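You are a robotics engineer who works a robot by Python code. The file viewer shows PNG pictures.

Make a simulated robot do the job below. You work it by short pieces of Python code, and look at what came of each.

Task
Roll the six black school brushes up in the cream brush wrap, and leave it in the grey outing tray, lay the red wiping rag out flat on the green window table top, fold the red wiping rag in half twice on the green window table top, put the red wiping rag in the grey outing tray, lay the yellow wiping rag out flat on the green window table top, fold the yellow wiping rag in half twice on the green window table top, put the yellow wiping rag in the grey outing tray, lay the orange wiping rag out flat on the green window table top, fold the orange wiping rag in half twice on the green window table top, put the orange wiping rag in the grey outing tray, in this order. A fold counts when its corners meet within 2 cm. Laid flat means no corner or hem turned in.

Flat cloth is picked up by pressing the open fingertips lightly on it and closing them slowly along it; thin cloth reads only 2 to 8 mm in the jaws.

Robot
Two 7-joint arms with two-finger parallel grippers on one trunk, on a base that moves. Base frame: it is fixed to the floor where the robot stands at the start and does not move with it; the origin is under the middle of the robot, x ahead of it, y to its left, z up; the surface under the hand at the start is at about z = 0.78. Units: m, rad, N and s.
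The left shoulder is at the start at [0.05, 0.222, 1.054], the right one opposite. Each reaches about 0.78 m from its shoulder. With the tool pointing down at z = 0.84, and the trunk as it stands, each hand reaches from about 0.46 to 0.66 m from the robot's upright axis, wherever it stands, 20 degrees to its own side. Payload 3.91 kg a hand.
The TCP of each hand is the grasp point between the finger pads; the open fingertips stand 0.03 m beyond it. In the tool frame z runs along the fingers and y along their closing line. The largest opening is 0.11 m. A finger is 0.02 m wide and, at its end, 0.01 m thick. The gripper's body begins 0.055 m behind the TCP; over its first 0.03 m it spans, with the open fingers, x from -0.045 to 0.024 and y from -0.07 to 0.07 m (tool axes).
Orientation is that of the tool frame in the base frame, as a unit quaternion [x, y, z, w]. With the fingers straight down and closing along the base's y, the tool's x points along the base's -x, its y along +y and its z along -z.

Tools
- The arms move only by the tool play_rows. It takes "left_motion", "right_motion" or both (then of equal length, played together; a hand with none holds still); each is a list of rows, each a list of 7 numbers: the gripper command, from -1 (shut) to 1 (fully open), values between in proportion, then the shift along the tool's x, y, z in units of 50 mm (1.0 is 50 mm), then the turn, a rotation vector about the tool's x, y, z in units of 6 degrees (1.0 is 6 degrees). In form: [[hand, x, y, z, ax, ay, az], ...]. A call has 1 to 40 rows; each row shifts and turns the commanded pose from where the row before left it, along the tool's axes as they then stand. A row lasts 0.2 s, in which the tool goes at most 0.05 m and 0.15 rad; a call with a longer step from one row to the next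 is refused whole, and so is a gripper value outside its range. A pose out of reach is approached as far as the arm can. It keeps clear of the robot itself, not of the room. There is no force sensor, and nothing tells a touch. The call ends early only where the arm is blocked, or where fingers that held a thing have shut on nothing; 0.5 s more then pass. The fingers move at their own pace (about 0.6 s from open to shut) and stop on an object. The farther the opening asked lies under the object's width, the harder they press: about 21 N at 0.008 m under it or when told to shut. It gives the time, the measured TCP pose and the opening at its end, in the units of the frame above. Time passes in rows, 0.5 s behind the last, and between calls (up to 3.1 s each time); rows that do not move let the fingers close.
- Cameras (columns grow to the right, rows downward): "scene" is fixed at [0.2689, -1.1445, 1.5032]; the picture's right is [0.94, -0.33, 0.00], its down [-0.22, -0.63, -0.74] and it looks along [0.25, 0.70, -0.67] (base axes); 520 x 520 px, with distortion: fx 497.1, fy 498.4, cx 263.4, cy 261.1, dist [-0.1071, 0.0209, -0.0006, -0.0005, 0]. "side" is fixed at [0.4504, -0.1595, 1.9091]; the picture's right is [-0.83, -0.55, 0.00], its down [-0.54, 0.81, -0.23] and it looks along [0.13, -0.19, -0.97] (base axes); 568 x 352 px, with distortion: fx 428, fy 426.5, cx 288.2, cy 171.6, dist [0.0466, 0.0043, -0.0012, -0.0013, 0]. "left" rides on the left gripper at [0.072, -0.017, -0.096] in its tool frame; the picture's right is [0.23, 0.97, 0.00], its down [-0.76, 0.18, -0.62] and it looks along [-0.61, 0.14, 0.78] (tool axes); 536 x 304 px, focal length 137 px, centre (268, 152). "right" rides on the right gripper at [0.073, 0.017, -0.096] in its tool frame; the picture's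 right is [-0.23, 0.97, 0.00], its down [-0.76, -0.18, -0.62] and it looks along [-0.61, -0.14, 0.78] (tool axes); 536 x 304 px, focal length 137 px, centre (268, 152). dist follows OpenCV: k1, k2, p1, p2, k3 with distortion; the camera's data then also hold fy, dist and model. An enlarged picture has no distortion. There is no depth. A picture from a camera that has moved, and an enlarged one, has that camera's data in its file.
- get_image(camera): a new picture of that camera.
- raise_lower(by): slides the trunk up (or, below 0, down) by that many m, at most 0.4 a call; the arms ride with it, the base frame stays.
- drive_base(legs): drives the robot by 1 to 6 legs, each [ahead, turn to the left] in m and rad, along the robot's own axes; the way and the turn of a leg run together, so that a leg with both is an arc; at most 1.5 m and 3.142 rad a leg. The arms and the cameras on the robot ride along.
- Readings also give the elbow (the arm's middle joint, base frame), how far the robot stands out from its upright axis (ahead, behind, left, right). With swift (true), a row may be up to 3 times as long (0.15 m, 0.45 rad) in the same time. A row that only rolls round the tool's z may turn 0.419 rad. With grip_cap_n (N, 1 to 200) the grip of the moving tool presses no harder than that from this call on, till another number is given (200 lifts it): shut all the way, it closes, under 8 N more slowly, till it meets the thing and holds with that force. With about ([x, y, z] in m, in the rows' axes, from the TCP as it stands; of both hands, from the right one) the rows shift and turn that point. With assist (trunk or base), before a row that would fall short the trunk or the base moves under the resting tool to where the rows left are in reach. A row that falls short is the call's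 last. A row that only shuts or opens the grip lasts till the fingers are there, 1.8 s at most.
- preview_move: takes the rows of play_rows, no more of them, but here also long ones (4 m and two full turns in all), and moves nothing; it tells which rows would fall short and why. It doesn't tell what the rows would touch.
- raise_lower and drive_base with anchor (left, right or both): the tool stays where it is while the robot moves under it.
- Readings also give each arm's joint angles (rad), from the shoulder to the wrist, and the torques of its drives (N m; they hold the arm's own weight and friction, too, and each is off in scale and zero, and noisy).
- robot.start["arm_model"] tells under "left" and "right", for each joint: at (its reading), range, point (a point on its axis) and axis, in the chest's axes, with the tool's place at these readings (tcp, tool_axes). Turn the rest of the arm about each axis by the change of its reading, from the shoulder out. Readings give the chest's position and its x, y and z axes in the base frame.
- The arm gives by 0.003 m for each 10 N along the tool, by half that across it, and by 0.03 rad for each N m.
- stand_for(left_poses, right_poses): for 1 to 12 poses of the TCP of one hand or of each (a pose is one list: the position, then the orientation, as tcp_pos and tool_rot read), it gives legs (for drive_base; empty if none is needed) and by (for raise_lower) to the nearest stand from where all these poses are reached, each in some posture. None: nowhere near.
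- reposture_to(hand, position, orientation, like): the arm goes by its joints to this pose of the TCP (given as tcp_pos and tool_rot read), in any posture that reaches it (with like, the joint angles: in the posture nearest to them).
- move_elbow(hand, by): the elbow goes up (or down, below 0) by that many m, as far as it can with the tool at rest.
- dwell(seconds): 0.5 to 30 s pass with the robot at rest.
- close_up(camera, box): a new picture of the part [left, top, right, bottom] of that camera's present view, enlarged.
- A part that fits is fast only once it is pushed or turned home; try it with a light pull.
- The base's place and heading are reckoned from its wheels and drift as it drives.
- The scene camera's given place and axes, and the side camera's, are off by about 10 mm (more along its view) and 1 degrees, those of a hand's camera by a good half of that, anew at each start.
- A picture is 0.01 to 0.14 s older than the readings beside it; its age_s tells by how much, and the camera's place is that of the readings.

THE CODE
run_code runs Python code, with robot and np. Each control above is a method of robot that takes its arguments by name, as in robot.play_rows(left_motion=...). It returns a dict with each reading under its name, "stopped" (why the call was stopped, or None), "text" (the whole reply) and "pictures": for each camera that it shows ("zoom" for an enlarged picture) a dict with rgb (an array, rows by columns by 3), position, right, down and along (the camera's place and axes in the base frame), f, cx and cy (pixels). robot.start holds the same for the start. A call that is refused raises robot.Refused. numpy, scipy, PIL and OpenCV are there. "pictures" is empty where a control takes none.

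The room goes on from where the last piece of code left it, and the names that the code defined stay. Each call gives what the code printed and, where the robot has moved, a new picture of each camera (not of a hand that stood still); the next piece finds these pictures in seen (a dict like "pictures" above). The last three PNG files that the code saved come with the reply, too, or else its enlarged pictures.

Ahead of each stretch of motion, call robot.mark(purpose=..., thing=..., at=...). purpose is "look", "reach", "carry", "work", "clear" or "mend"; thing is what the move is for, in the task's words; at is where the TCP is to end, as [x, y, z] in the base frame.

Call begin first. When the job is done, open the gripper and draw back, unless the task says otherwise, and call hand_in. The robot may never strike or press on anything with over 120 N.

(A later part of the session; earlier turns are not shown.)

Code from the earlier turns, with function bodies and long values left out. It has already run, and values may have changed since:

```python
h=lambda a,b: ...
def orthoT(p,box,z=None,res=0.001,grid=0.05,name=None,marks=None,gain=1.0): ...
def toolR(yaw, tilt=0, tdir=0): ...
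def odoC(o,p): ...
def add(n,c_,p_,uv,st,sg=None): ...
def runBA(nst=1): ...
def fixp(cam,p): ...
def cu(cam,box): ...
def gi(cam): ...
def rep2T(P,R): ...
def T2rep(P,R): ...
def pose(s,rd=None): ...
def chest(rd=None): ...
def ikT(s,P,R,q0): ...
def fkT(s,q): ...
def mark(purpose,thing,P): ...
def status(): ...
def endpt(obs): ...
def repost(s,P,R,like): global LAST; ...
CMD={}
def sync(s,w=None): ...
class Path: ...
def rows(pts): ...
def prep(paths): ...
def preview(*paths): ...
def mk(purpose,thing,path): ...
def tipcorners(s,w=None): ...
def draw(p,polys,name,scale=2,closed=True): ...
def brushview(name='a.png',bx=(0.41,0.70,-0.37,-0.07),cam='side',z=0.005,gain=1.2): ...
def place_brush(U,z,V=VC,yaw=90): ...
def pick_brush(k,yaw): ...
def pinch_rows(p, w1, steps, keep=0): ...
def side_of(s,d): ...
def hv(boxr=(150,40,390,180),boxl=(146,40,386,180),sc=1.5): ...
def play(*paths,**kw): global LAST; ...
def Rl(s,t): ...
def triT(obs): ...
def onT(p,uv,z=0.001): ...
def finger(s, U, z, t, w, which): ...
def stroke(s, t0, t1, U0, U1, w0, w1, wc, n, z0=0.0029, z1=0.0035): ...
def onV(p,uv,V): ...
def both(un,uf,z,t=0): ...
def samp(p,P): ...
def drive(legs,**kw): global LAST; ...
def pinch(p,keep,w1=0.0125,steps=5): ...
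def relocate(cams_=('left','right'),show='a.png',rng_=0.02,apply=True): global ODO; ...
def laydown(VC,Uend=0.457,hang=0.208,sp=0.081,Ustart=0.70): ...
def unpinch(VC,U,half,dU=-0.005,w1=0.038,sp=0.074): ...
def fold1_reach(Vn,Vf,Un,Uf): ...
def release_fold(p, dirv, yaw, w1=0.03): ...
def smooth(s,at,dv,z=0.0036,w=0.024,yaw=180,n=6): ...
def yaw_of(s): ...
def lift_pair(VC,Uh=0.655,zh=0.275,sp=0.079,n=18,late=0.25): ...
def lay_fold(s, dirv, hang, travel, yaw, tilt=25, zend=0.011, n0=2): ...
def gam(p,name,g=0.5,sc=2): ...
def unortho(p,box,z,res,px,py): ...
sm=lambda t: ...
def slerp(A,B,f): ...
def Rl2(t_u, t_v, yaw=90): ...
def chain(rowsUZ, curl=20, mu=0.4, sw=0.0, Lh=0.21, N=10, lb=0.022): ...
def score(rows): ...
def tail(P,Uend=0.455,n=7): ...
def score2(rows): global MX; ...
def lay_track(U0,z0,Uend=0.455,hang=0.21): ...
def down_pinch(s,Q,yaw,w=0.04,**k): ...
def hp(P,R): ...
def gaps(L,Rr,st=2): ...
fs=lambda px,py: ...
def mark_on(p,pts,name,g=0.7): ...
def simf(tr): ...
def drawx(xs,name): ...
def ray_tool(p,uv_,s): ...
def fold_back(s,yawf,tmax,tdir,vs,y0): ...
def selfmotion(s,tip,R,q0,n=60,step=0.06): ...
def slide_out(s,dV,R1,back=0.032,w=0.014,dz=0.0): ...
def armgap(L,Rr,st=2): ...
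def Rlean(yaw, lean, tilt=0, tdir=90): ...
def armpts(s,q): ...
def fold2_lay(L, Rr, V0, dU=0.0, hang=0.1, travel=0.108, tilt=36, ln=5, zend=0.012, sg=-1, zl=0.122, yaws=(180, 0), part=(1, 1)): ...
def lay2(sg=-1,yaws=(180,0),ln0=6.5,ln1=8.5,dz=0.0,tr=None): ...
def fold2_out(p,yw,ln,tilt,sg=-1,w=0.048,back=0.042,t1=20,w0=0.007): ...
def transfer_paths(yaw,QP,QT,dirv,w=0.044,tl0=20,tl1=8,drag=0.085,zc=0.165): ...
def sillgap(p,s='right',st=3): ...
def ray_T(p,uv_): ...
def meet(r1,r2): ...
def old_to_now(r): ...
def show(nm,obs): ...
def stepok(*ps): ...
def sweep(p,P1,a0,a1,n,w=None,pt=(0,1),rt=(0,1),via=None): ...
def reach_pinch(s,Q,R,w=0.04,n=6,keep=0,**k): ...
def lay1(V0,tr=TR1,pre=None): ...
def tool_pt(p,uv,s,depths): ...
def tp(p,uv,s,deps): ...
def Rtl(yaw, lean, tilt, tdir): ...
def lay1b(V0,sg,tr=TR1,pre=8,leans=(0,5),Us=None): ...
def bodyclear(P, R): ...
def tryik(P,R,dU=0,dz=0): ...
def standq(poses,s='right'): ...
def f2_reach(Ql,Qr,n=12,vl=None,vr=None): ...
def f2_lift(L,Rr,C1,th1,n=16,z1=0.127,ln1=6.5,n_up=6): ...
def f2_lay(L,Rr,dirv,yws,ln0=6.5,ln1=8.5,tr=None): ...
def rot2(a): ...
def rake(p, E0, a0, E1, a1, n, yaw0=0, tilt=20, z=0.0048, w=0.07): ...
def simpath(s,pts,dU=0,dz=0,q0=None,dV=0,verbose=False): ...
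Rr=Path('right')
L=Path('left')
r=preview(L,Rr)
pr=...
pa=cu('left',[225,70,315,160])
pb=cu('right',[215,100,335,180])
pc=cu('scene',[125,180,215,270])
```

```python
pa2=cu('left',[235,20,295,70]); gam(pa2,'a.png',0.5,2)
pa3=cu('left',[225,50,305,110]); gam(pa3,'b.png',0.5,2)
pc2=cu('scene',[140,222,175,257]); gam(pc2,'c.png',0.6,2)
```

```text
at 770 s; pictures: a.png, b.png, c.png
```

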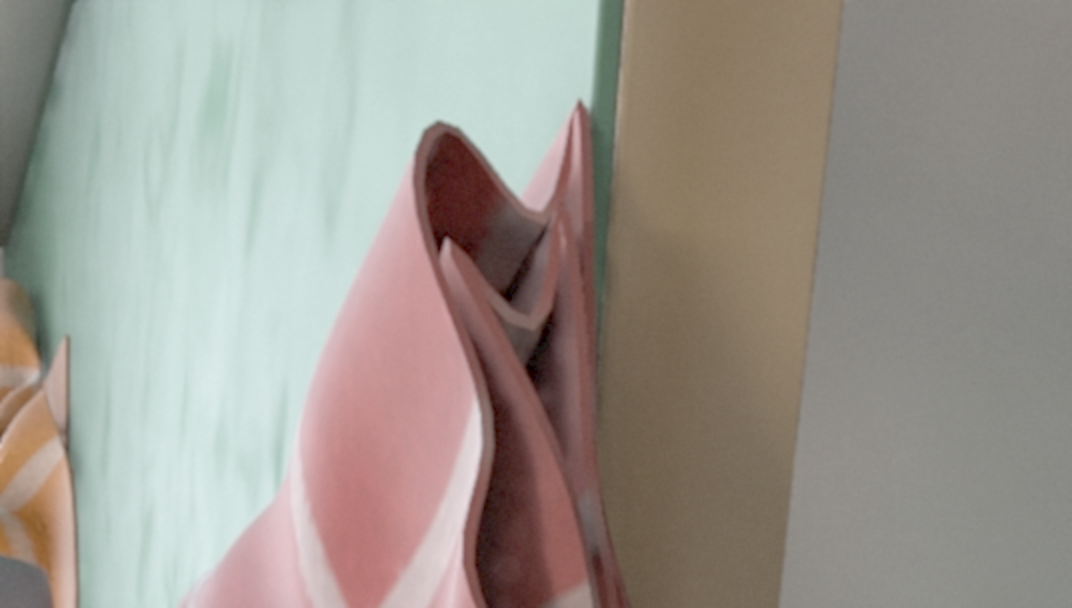

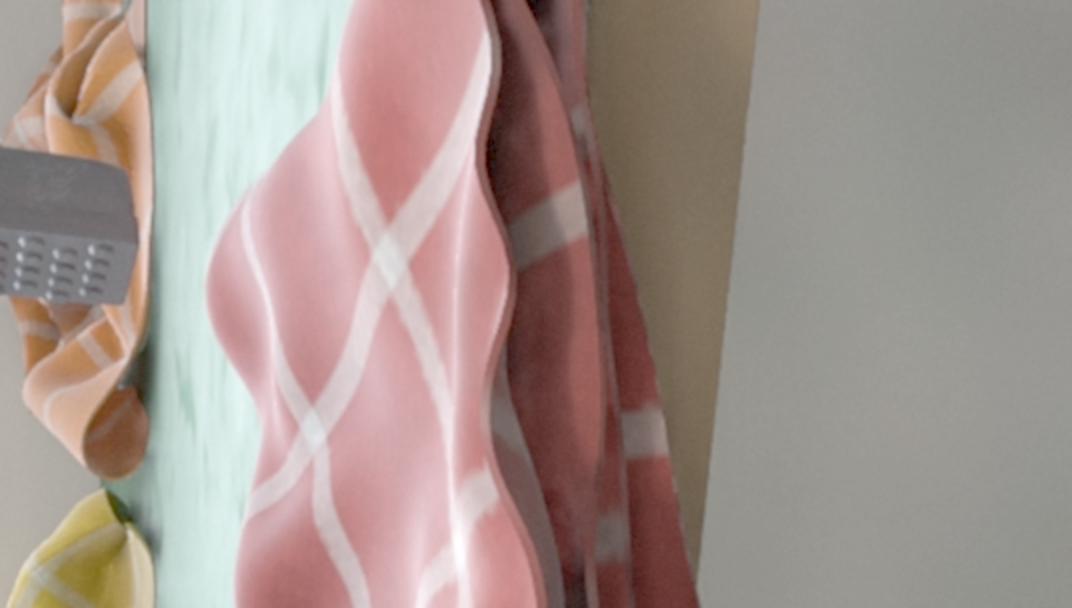

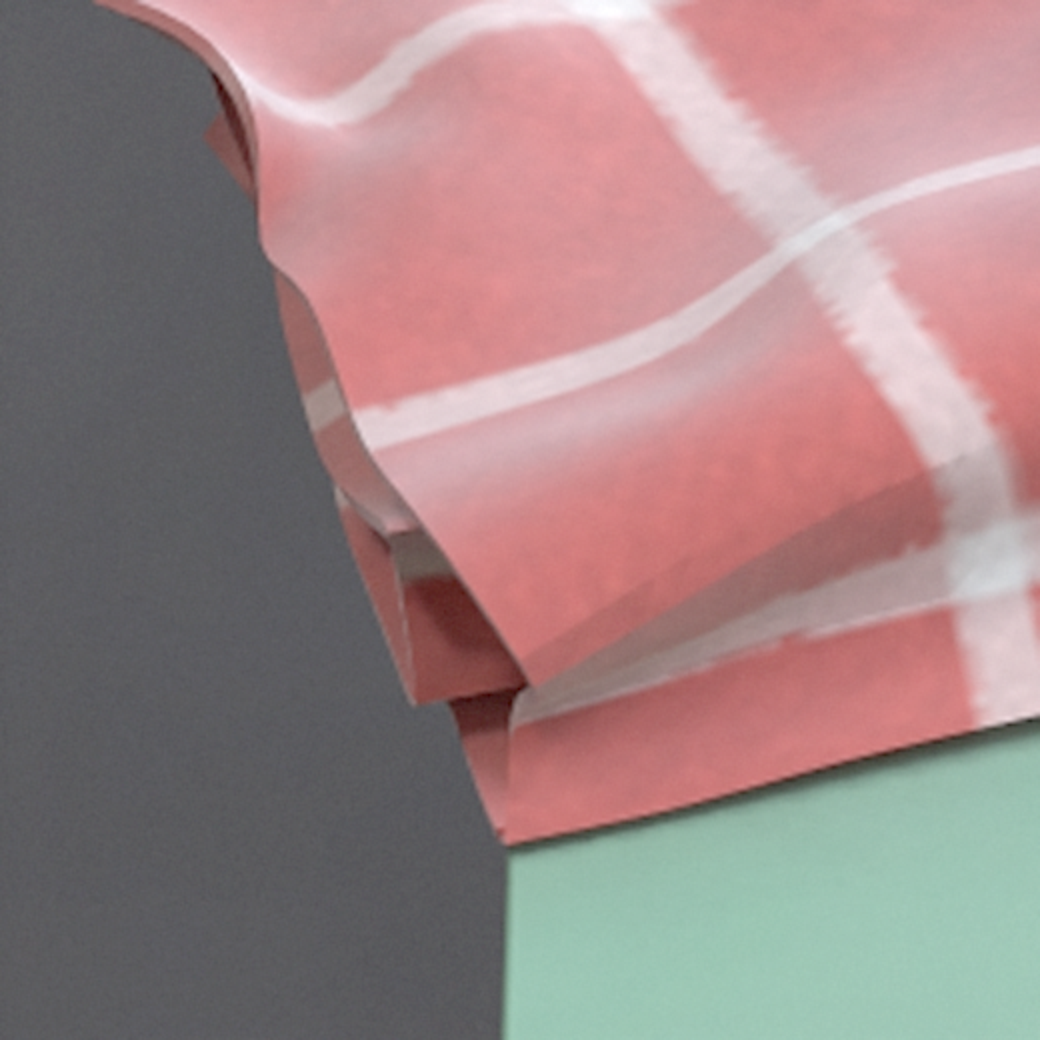

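```python
print(pa.keys())
def projT(p,P):
    # invert ray_T numerically (pinhole)
    from scipy.optimize import least_squares
    def f(uv):
        o,d=ray_T(p,uv); v=P-o; v=v/np.linalg.norm(v); return (v-d/np.linalg.norm(d))
    return least_squares(f,[p['cx'],p['cy']]).x
P,R,w=CMD['left']
print(P,w)
for sy in (1,-1):
    for sx in (1,-1):
        Q=P+R[:,1]*sy*w/2+R[:,0]*sx*0.01
        print(sy,sx,np.round(Q,4),np.round(projT(pa,Q)*2))
P,R,w=CMD['right']
w=0.0865
for sy in (1,-1):
    for sx in (1,-1):
        Q=P+R[:,1]*sy*w/2+R[:,0]*sx*0.01
        print('R',sy,sx,np.round(Q,4),np.round(projT(pb,Q)*2),np.round(projT(pa,Q)*2))
P,R,w=CMD['left']
for sy in (1,-1):
    for sx in (1,-1):
        Q=P+R[:,1]*sy*w/2+R[:,0]*sx*0.01
        print('L in right',sy,sx,np.round(Q,4),np.round(projT(pb,Q)*2),np.round(projT(pc,Q)*2))
```

```text
dict_keys(['position', 'right', 'down', 'along', 'f', 'cx', 'cy', 'age_s', 'rgb'])
[ 0.344 -0.145  0.012] 0.042
1 1 [ 0.3336 -0.1516 -0.0077] [684. 382.]
1 -1 [ 0.3411 -0.133  -0.0077] [645. 485.]
-1 1 [ 0.3469 -0.157   0.0317] [419. 324.]
-1 -1 [ 0.3544 -0.1384  0.0317] [399. 437.]
R 1 1 [ 0.4388 -0.2021  0.0476] [806.  99.] [228.  63.]
R 1 -1 [ 0.4195 -0.2073  0.0476] [811. 228.] [240.  18.]
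R -1 1 [ 0.4165 -0.1187  0.0424] [195. 226.] [268. 468.]
R -1 -1 [ 0.3972 -0.1239  0.0424] [245. 337.] [284. 465.]
L in right 1 1 [ 0.3336 -0.1516 -0.0077] [420. 439.] [ 59. 509.]
L in right 1 -1 [ 0.3411 -0.133  -0.0077] [339. 415.] [104. 447.]
L in right -1 1 [ 0.3469 -0.157   0.0317] [450. 517.] [ 91. 361.]
L in right -1 -1 [ 0.3544 -0.1384  0.0317] [353. 490.] [137. 299.]
at 770 s; pictures: none, as the robot has not moved
```

```python
Rg=toolR(247,70,-23)
print(Rg[:,1],Rg[:,2])
up=-Rg[:,1]
low1=np.array([0.3755,-0.1660,0.0045]); low0=low1-Rg[:,2]*0.034
L=Path('left')
L.to(low0+up*0.010,Rg,0.020,n=4)
L.to(low1+up*0.010,Rg,0.020,n=6)
r=preview(L)
if 'every row' in r['text']:
    mk('mend','red wiping rag',L); play(L)
    pa=cu('left',[225,70,315,160]); gam(pa,'a.png',0.6,2)
    pb=cu('right',[215,100,335,180]); gam(pb,'b.png',0.9,2)
    pc=cu('scene',[125,180,215,270]); gam(pc,'c.png',0.8,2)
```

```text
[-0.3148  0.1336 -0.9397] [ 0.865  -0.3672 -0.342 ]
10 rows: every row is in reach
left tip [ 0.3786 -0.1672  0.0134] err mm [-0.1  0.1 -0.5] rot err [ 0.2  0.1 -0.2] w 0.0198 q [ 0.33  0.69 -1.18  2.35 -0.46 -1.07  2.67] tq [5.51, 1.48, 2.91, 4.73]
at 773 s; pictures: scene, left, side, a.png, b.png, c.png
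```

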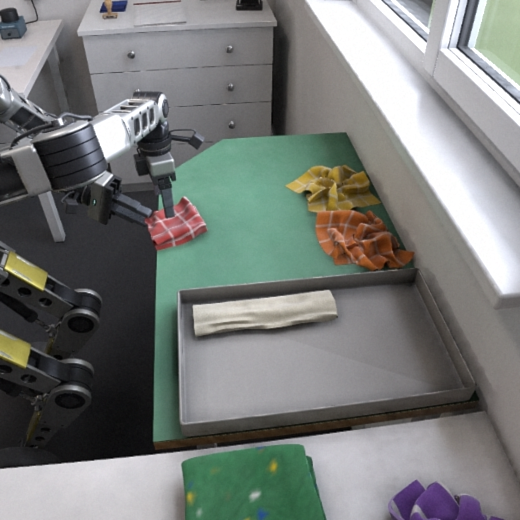

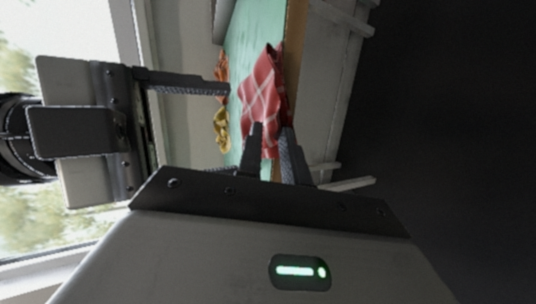

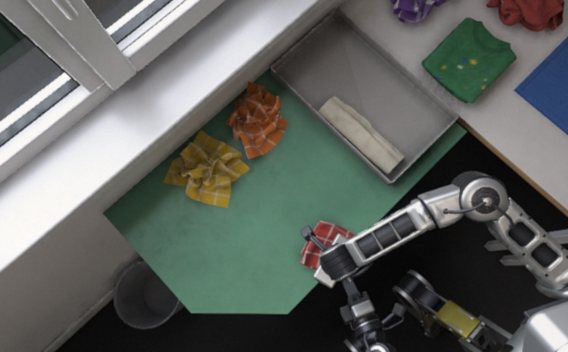

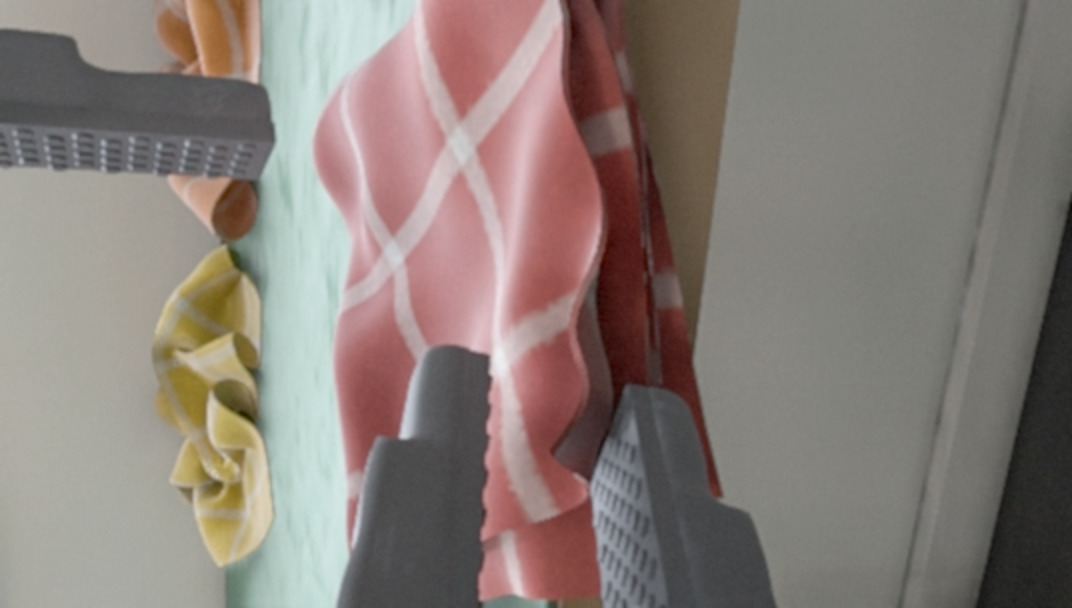

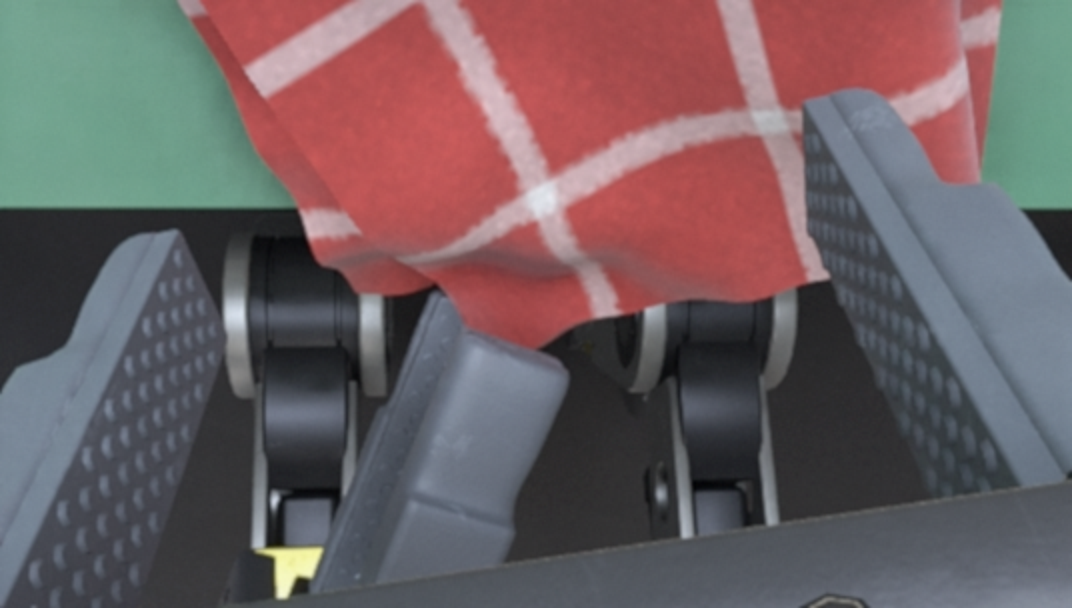

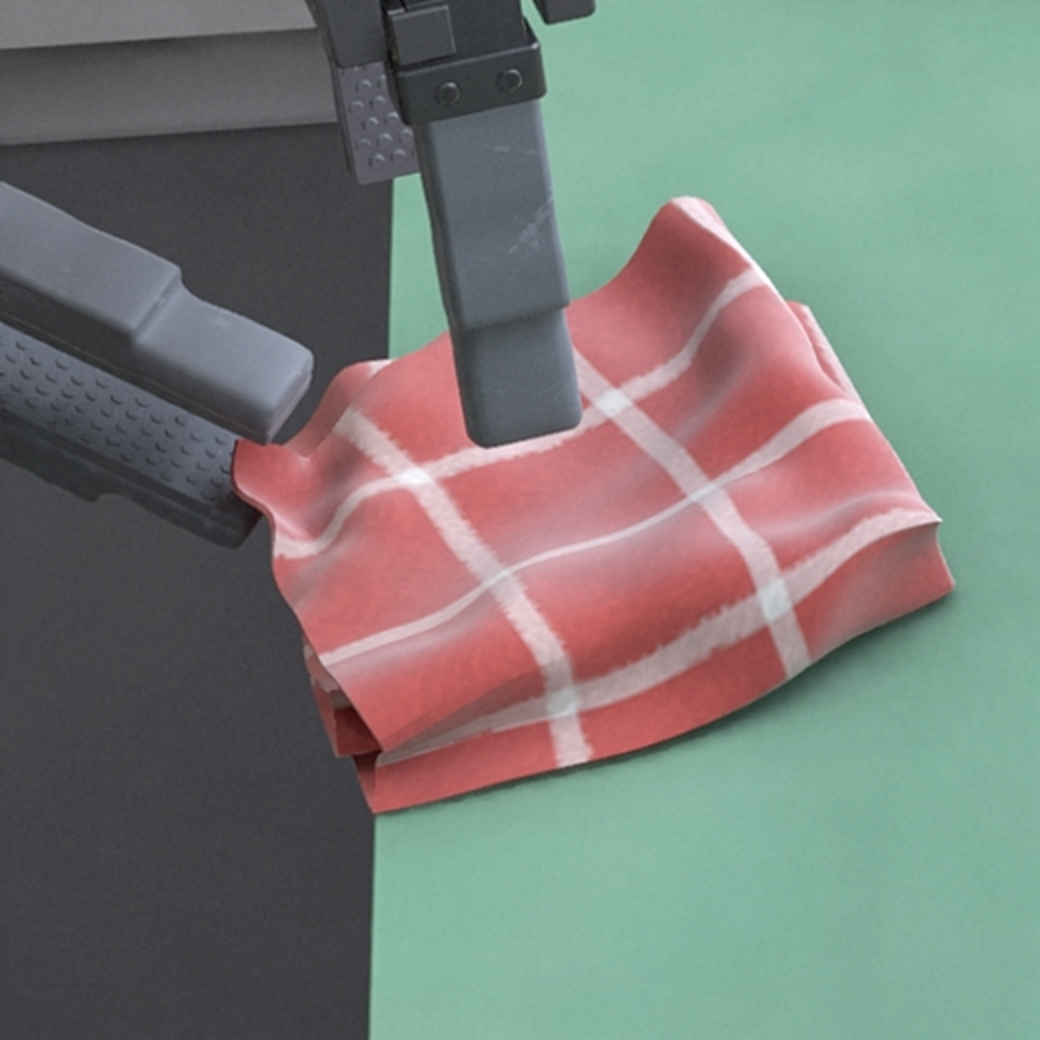

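```python
P,R,w=CMD['left']
L=Path('left').to(P+np.array([0.001,0,-0.0045]),Rg,0.020,n=3)
mk('mend','red wiping rag',L); play(L)
pa=cu('left',[225,70,315,160]); gam(pa,'a.png',0.6,2)
pb=cu('right',[215,100,335,180]); gam(pb,'b.png',0.9,2)
pc=cu('scene',[125,195,175,245]); gam(pc,'c.png',0.8,2)
```

```text
left tip [ 0.3799 -0.1672  0.0086] err mm [ 0.2  0.1 -0.8] rot err [ 0.2  0.1 -0.2] w 0.0198 q [ 0.32  0.69 -1.18  2.33 -0.47 -1.06  2.68] tq [4.39, 1.52, 3.01, 4.82]
at 774 s; pictures: scene, left, side, a.png, b.png, c.png
```

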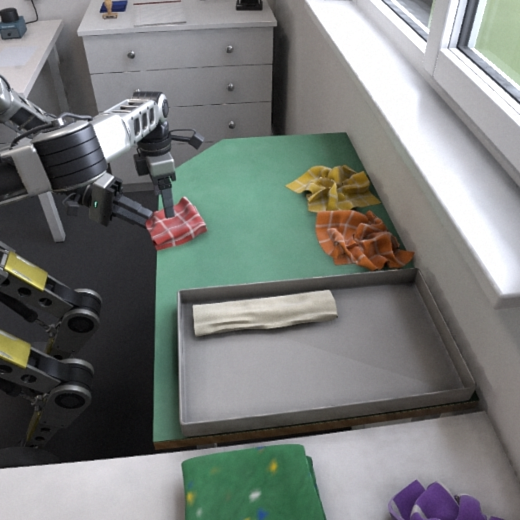

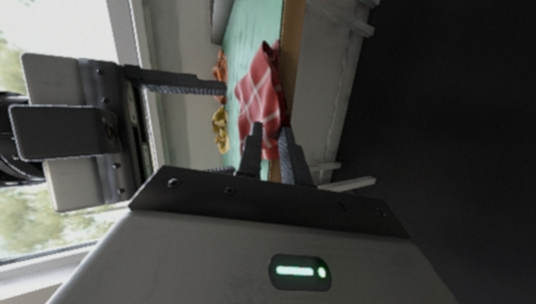

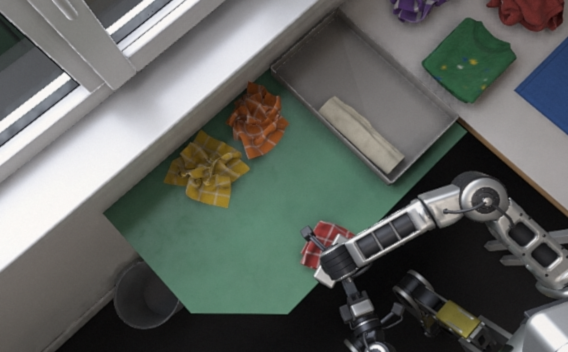

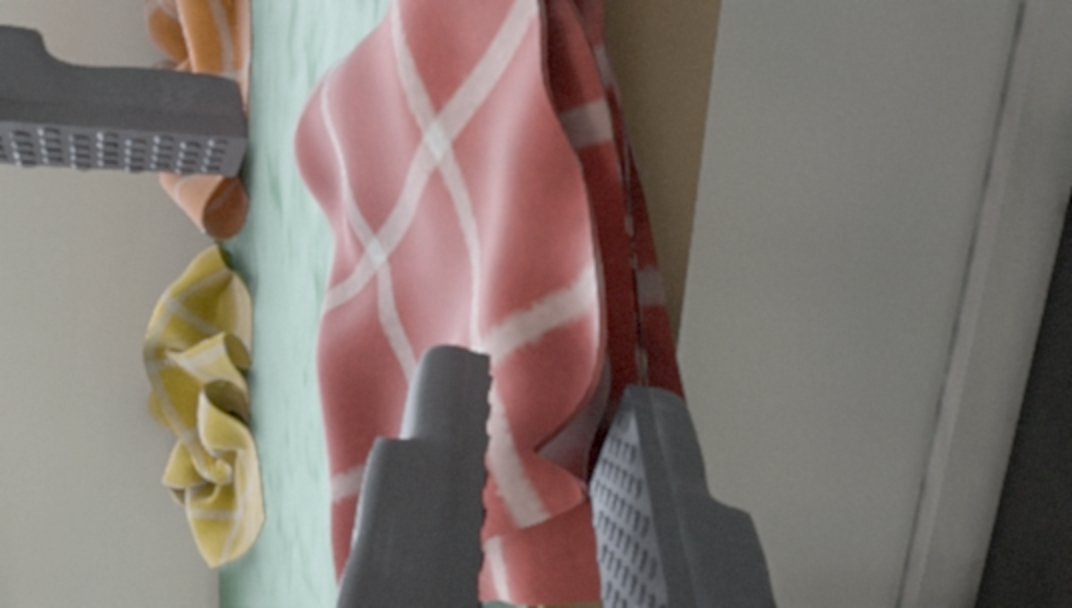

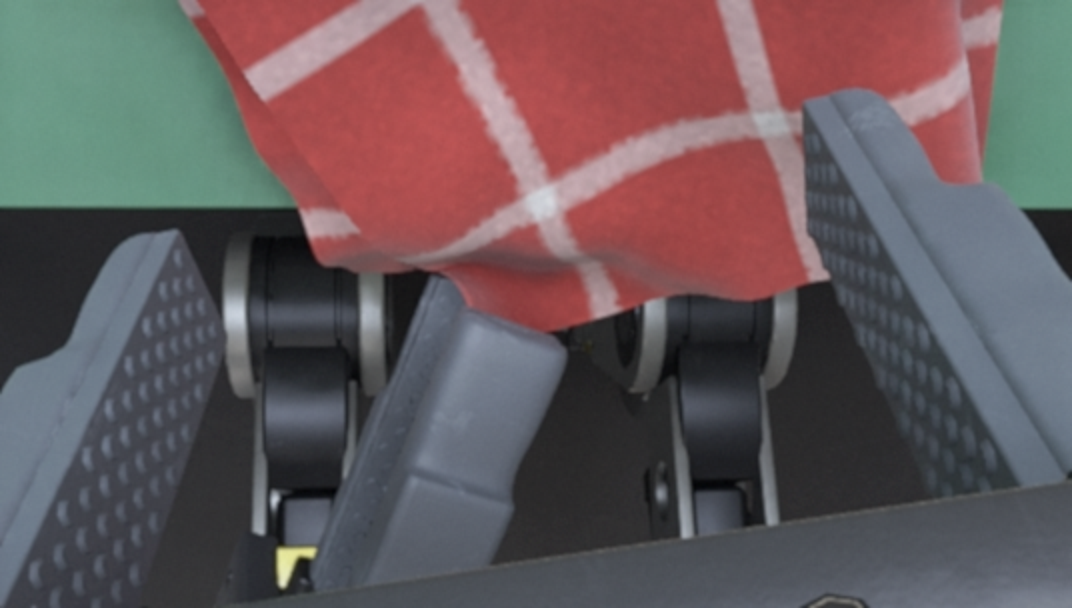

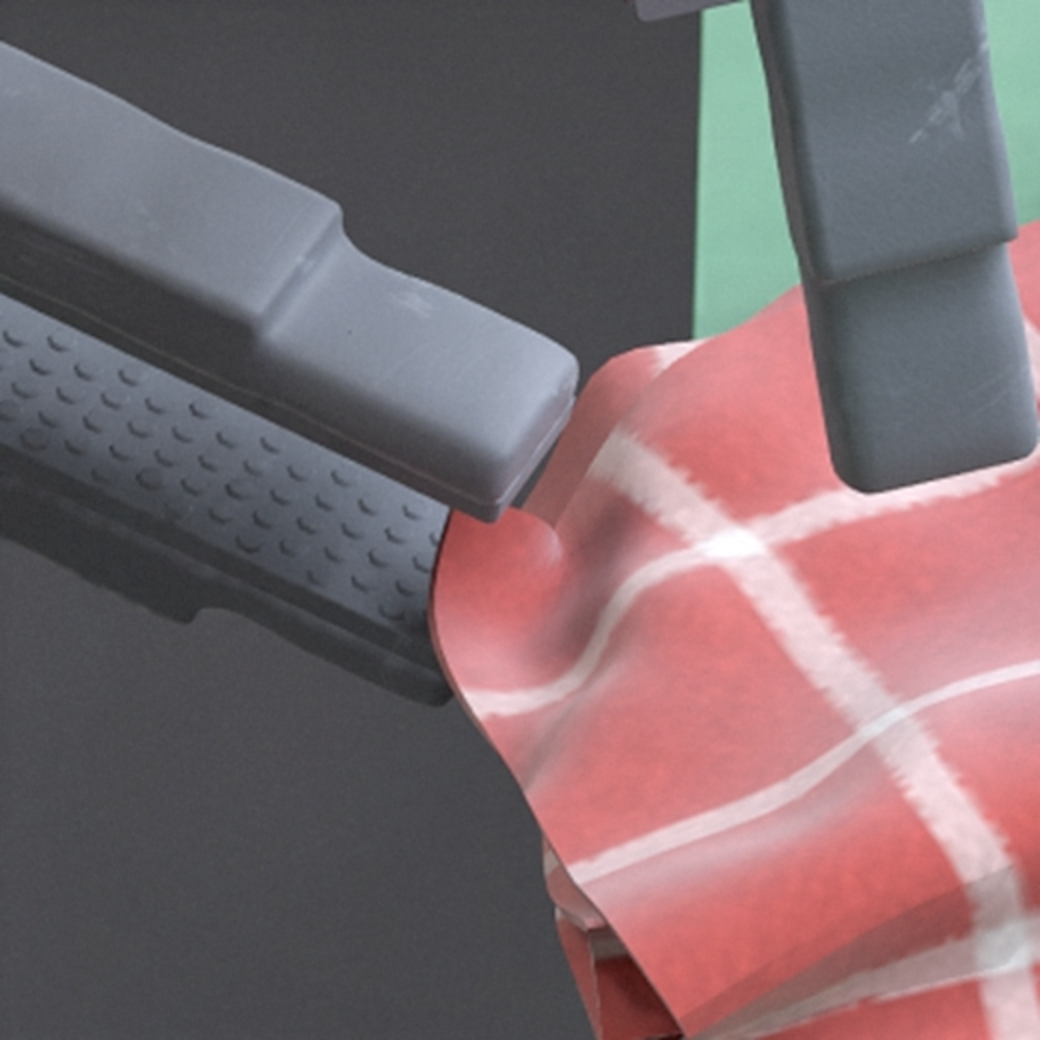

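```python
P,R,w=CMD['left']
dh=np.array([np.cos(np.radians(-23)),np.sin(np.radians(-23)),0])
L=Path('left').to(P-dh*0.024+np.array([0,0,0.001]),Rg,0.020,n=4)
r=preview(L)
if 'every row' in r['text']:
    mk('mend','red wiping rag',L); play(L)
    pa=cu('left',[225,70,315,160]); gam(pa,'a.png',0.6,2)
    pb=cu('right',[215,100,335,180]); gam(pb,'b.png',0.9,2)
    pc=cu('scene',[125,195,175,245]); gam(pc,'c.png',0.8,2)
```

```text
4 rows: every row is in reach
left tip [ 0.3578 -0.1583  0.0099] err mm [ 0.3 -0.3 -0.5] rot err [ 0.2  0.1 -0.2] w 0.0198 q [ 0.26  0.73 -1.18  2.4  -0.53 -1.07  2.69] tq [3.99, 1.75, 2.17, 5.43]
at 775 s; pictures: scene, left, side, a.png, b.png, c.png
```

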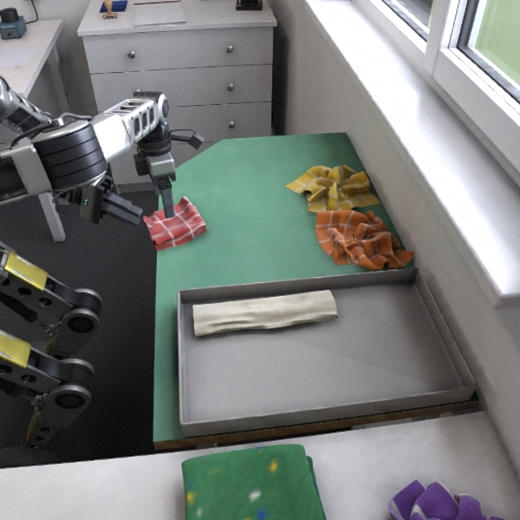

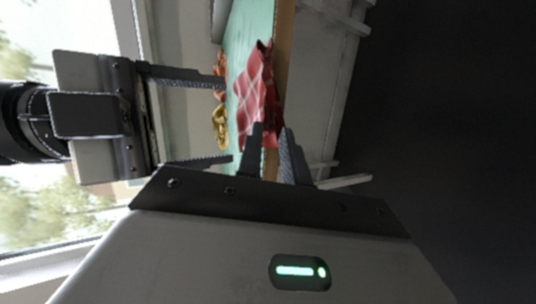

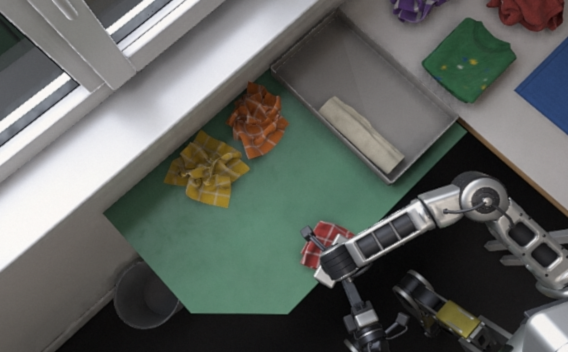

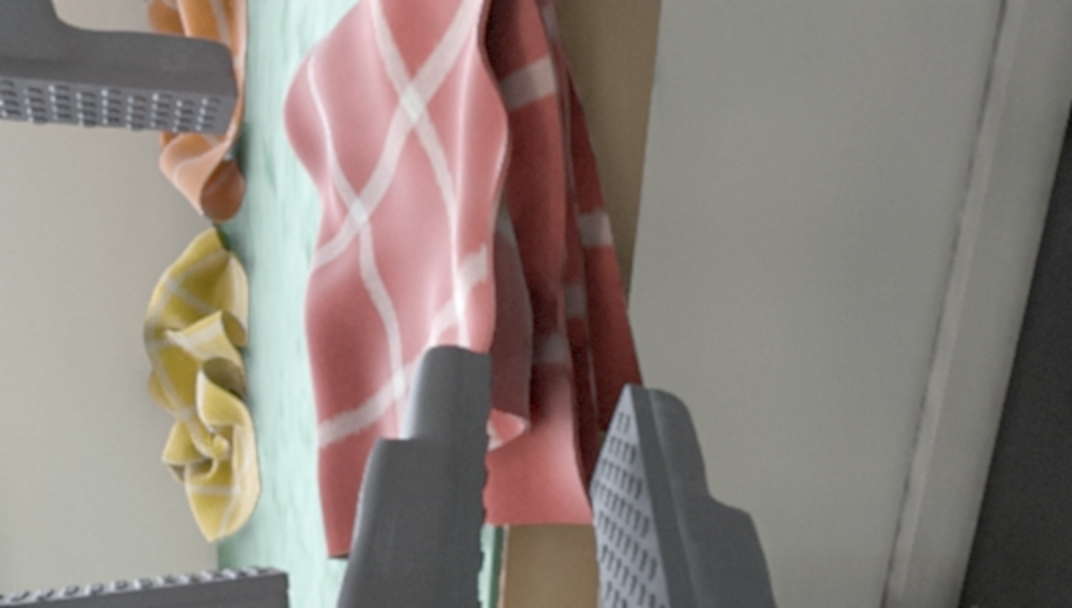

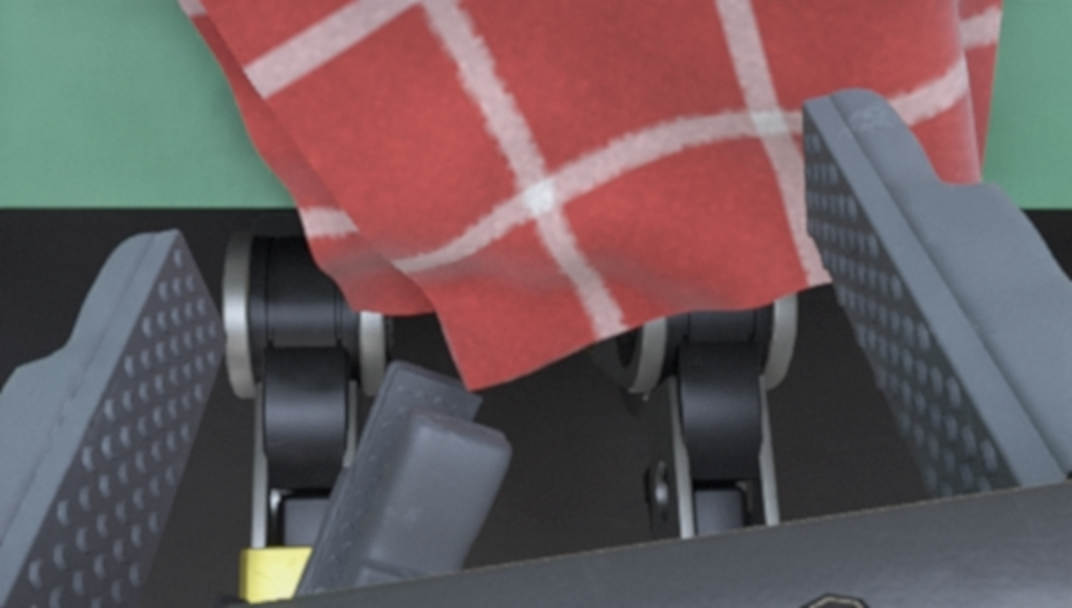

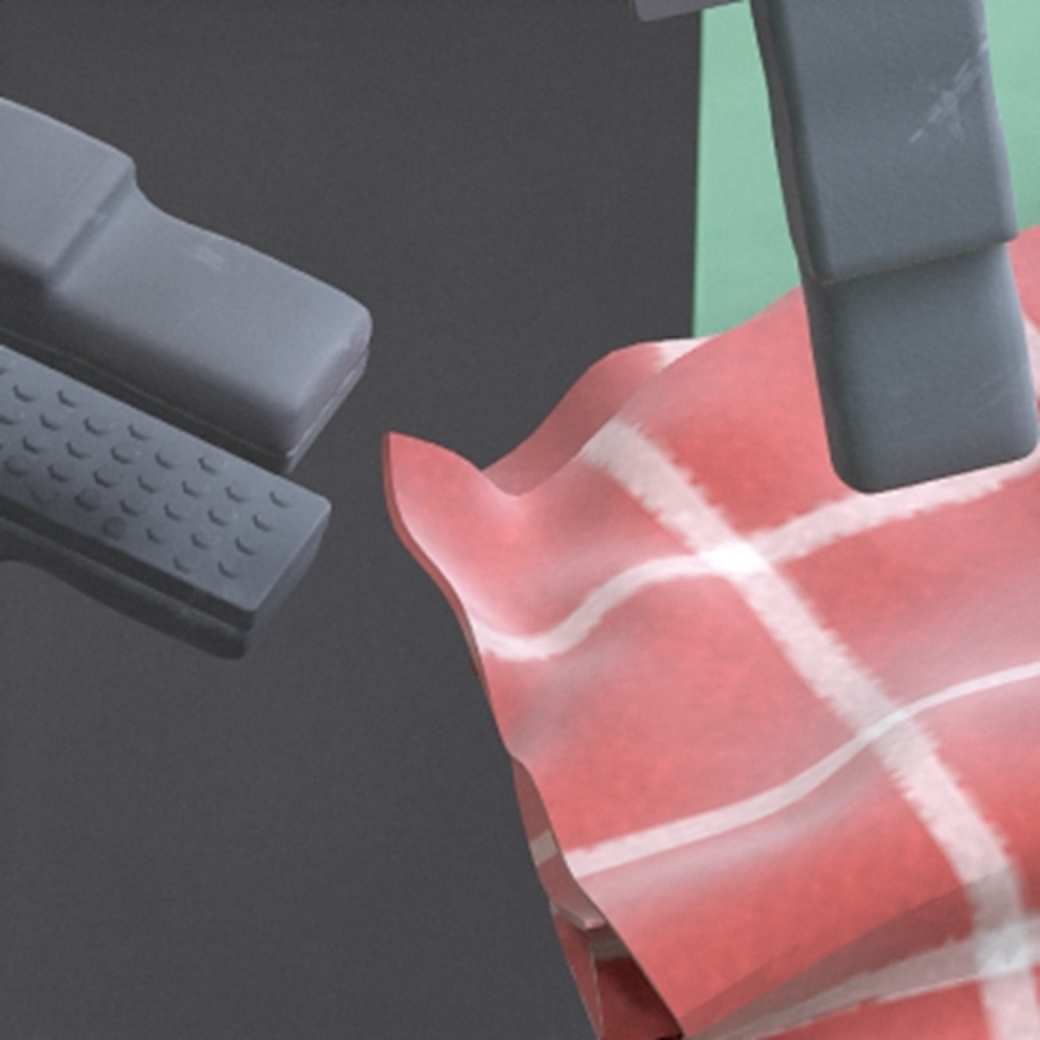

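```python
P,R,w=CMD['left']
L=Path('left').to(P+dh*0.024+np.array([0,0,-0.0015]),Rg,0.020,n=5)
r=preview(L)
if 'every row' in r['text']:
    mk('mend','red wiping rag',L); play(L)
    pa=cu('left',[225,70,315,160]); gam(pa,'a.png',0.6,2)
    pb=cu('right',[215,100,335,180]); gam(pb,'b.png',0.9,2)
    pc=cu('scene',[125,195,175,245]); gam(pc,'c.png',0.8,2)
```

```text
5 rows: every row is in reach
left tip [ 0.3798 -0.1678  0.008 ] err mm [ 0.2 -0.4 -0.9] rot err [ 0.2  0.1 -0.2] w 0.0198 q [ 0.3   0.68 -1.16  2.33 -0.47 -1.05  2.66] tq [5.38, 1.8, 3.39, 4.92]
at 776 s; pictures: scene, left, side, a.png, b.png, c.png
```

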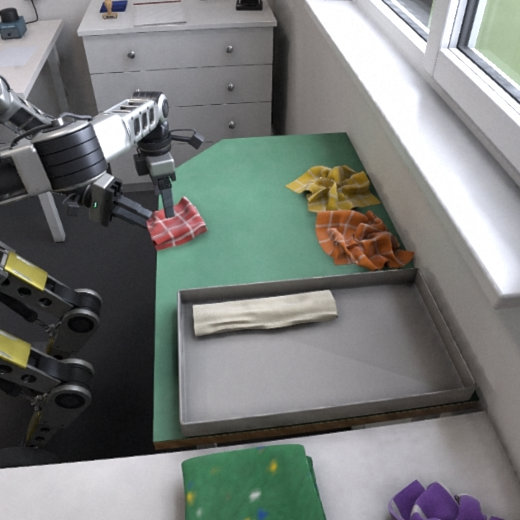

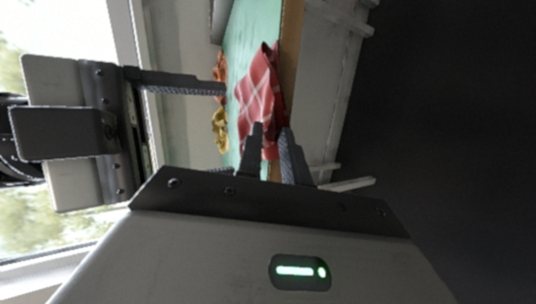

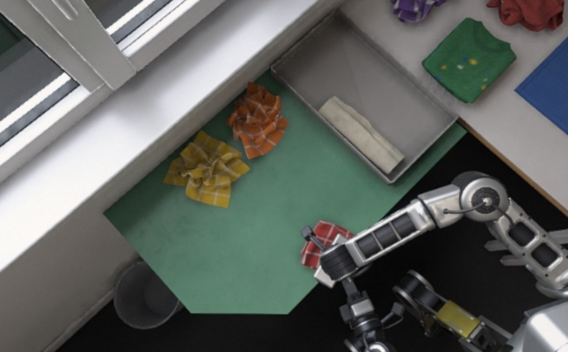

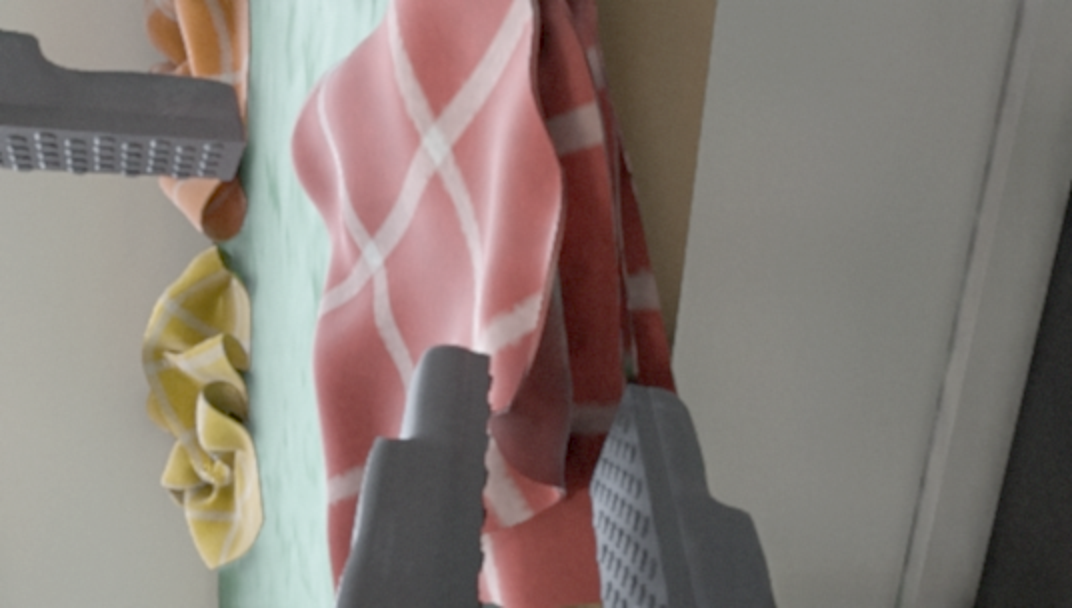

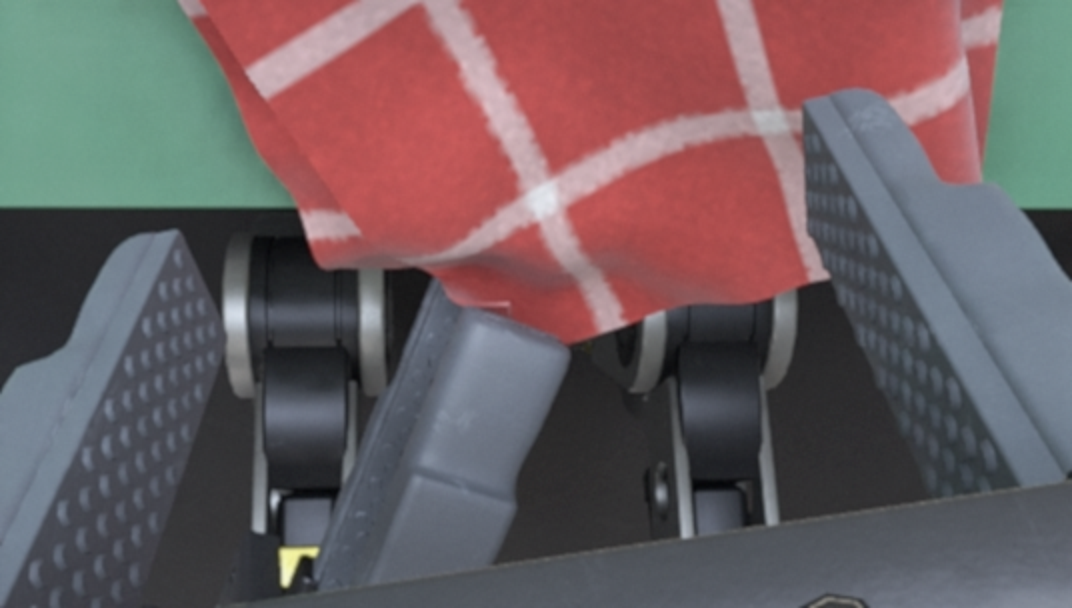

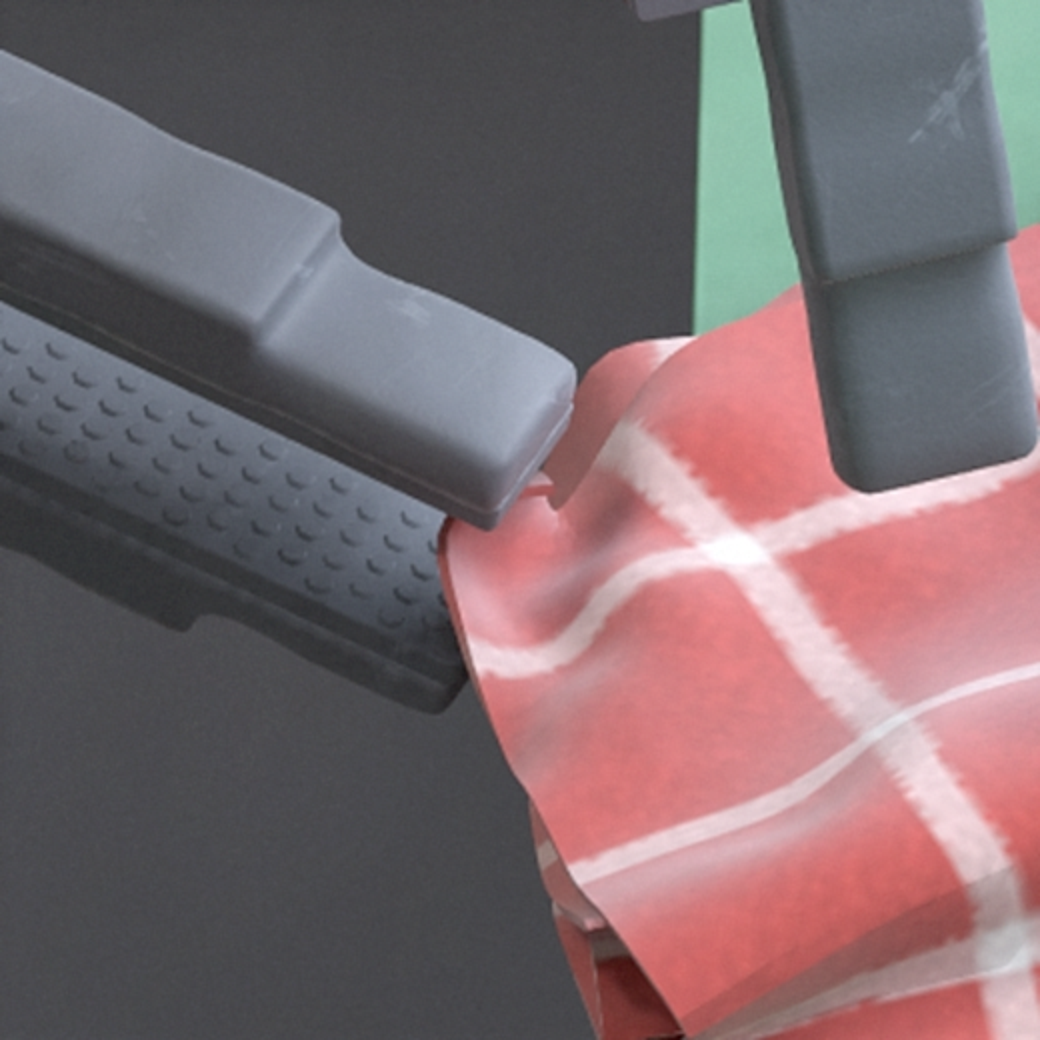

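```python
def lowpose(low,R,w): return low-R[:,1]*w/2
P,R,w=CMD['left']; lowc=P+R[:,1]*w/2; print(lowc)
R2=toolR(247,50,-23)
low2=lowc-dh*0.020+np.array([0,0,0.001])
L=Path('left').to(lowpose(lowc-dh*0.014,Rg,0.022),Rg,0.022,n=3).to(lowpose(low2,R2,0.04),R2,0.04,n=6)
Rr=Path('right').to(np.array([0.44,-0.163,0.075]),CMD['right'][1],0.088,n=7).wait(2)
r=preview(L,Rr); print(armgap(L,Rr,3))
if 'every row' in r['text']:
    mk('mend','red wiping rag',L); play(L,Rr)
    pa=cu('left',[225,70,315,160]); gam(pa,'a.png',0.6,2)
    pb=cu('right',[215,100,335,180]); gam(pb,'b.png',0.9,2)
    pc=cu('scene',[125,195,175,245]); gam(pc,'c.png',0.8,2)
```

```text
[ 0.3765 -0.166  -0.0005]
9 rows: every row is in reach
(0, 50, (0.1)) (3, 72, (0.1)) (6, 70, (0.11)) (9, 54, (0.12))
[ 0.51  0.59 -1.08  2.41  0.09 -1.46  2.46] [ 1.82  0.01 -1.85  1.29 -1.28  1.44  0.97]
(array([ 0.5059,  0.5921, -1.0806,  2.4143,  0.0913, -1.4621,  2.464 ]), array([ 1.8209,  0.0078, -1.8465,  1.2871, -1.2842,  1.438 ,  0.9699]))
left tip [ 0.3695 -0.1634  0.0159] err mm [-0.4 -0.2  0.1] rot err [ 0.1  0.1 -0.2] w 0.0397 q [ 0.51  0.59 -1.08  2.42  0.1  -1.47  2.46] tq [6.66, 0.24, 3.35, 3.8]
right tip [ 0.44   -0.163   0.0756] err mm [-0.   0.   0.6] rot err [-0.1  0.1 -0.1] w 0.0865 q [ 1.82  0.   -1.84  1.28 -1.28  1.44  0.97] tq [13.54, 1.73, 5.6, -1.29]
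at 778 s; pictures: scene, right, left, side, a.png, b.png, c.png
```

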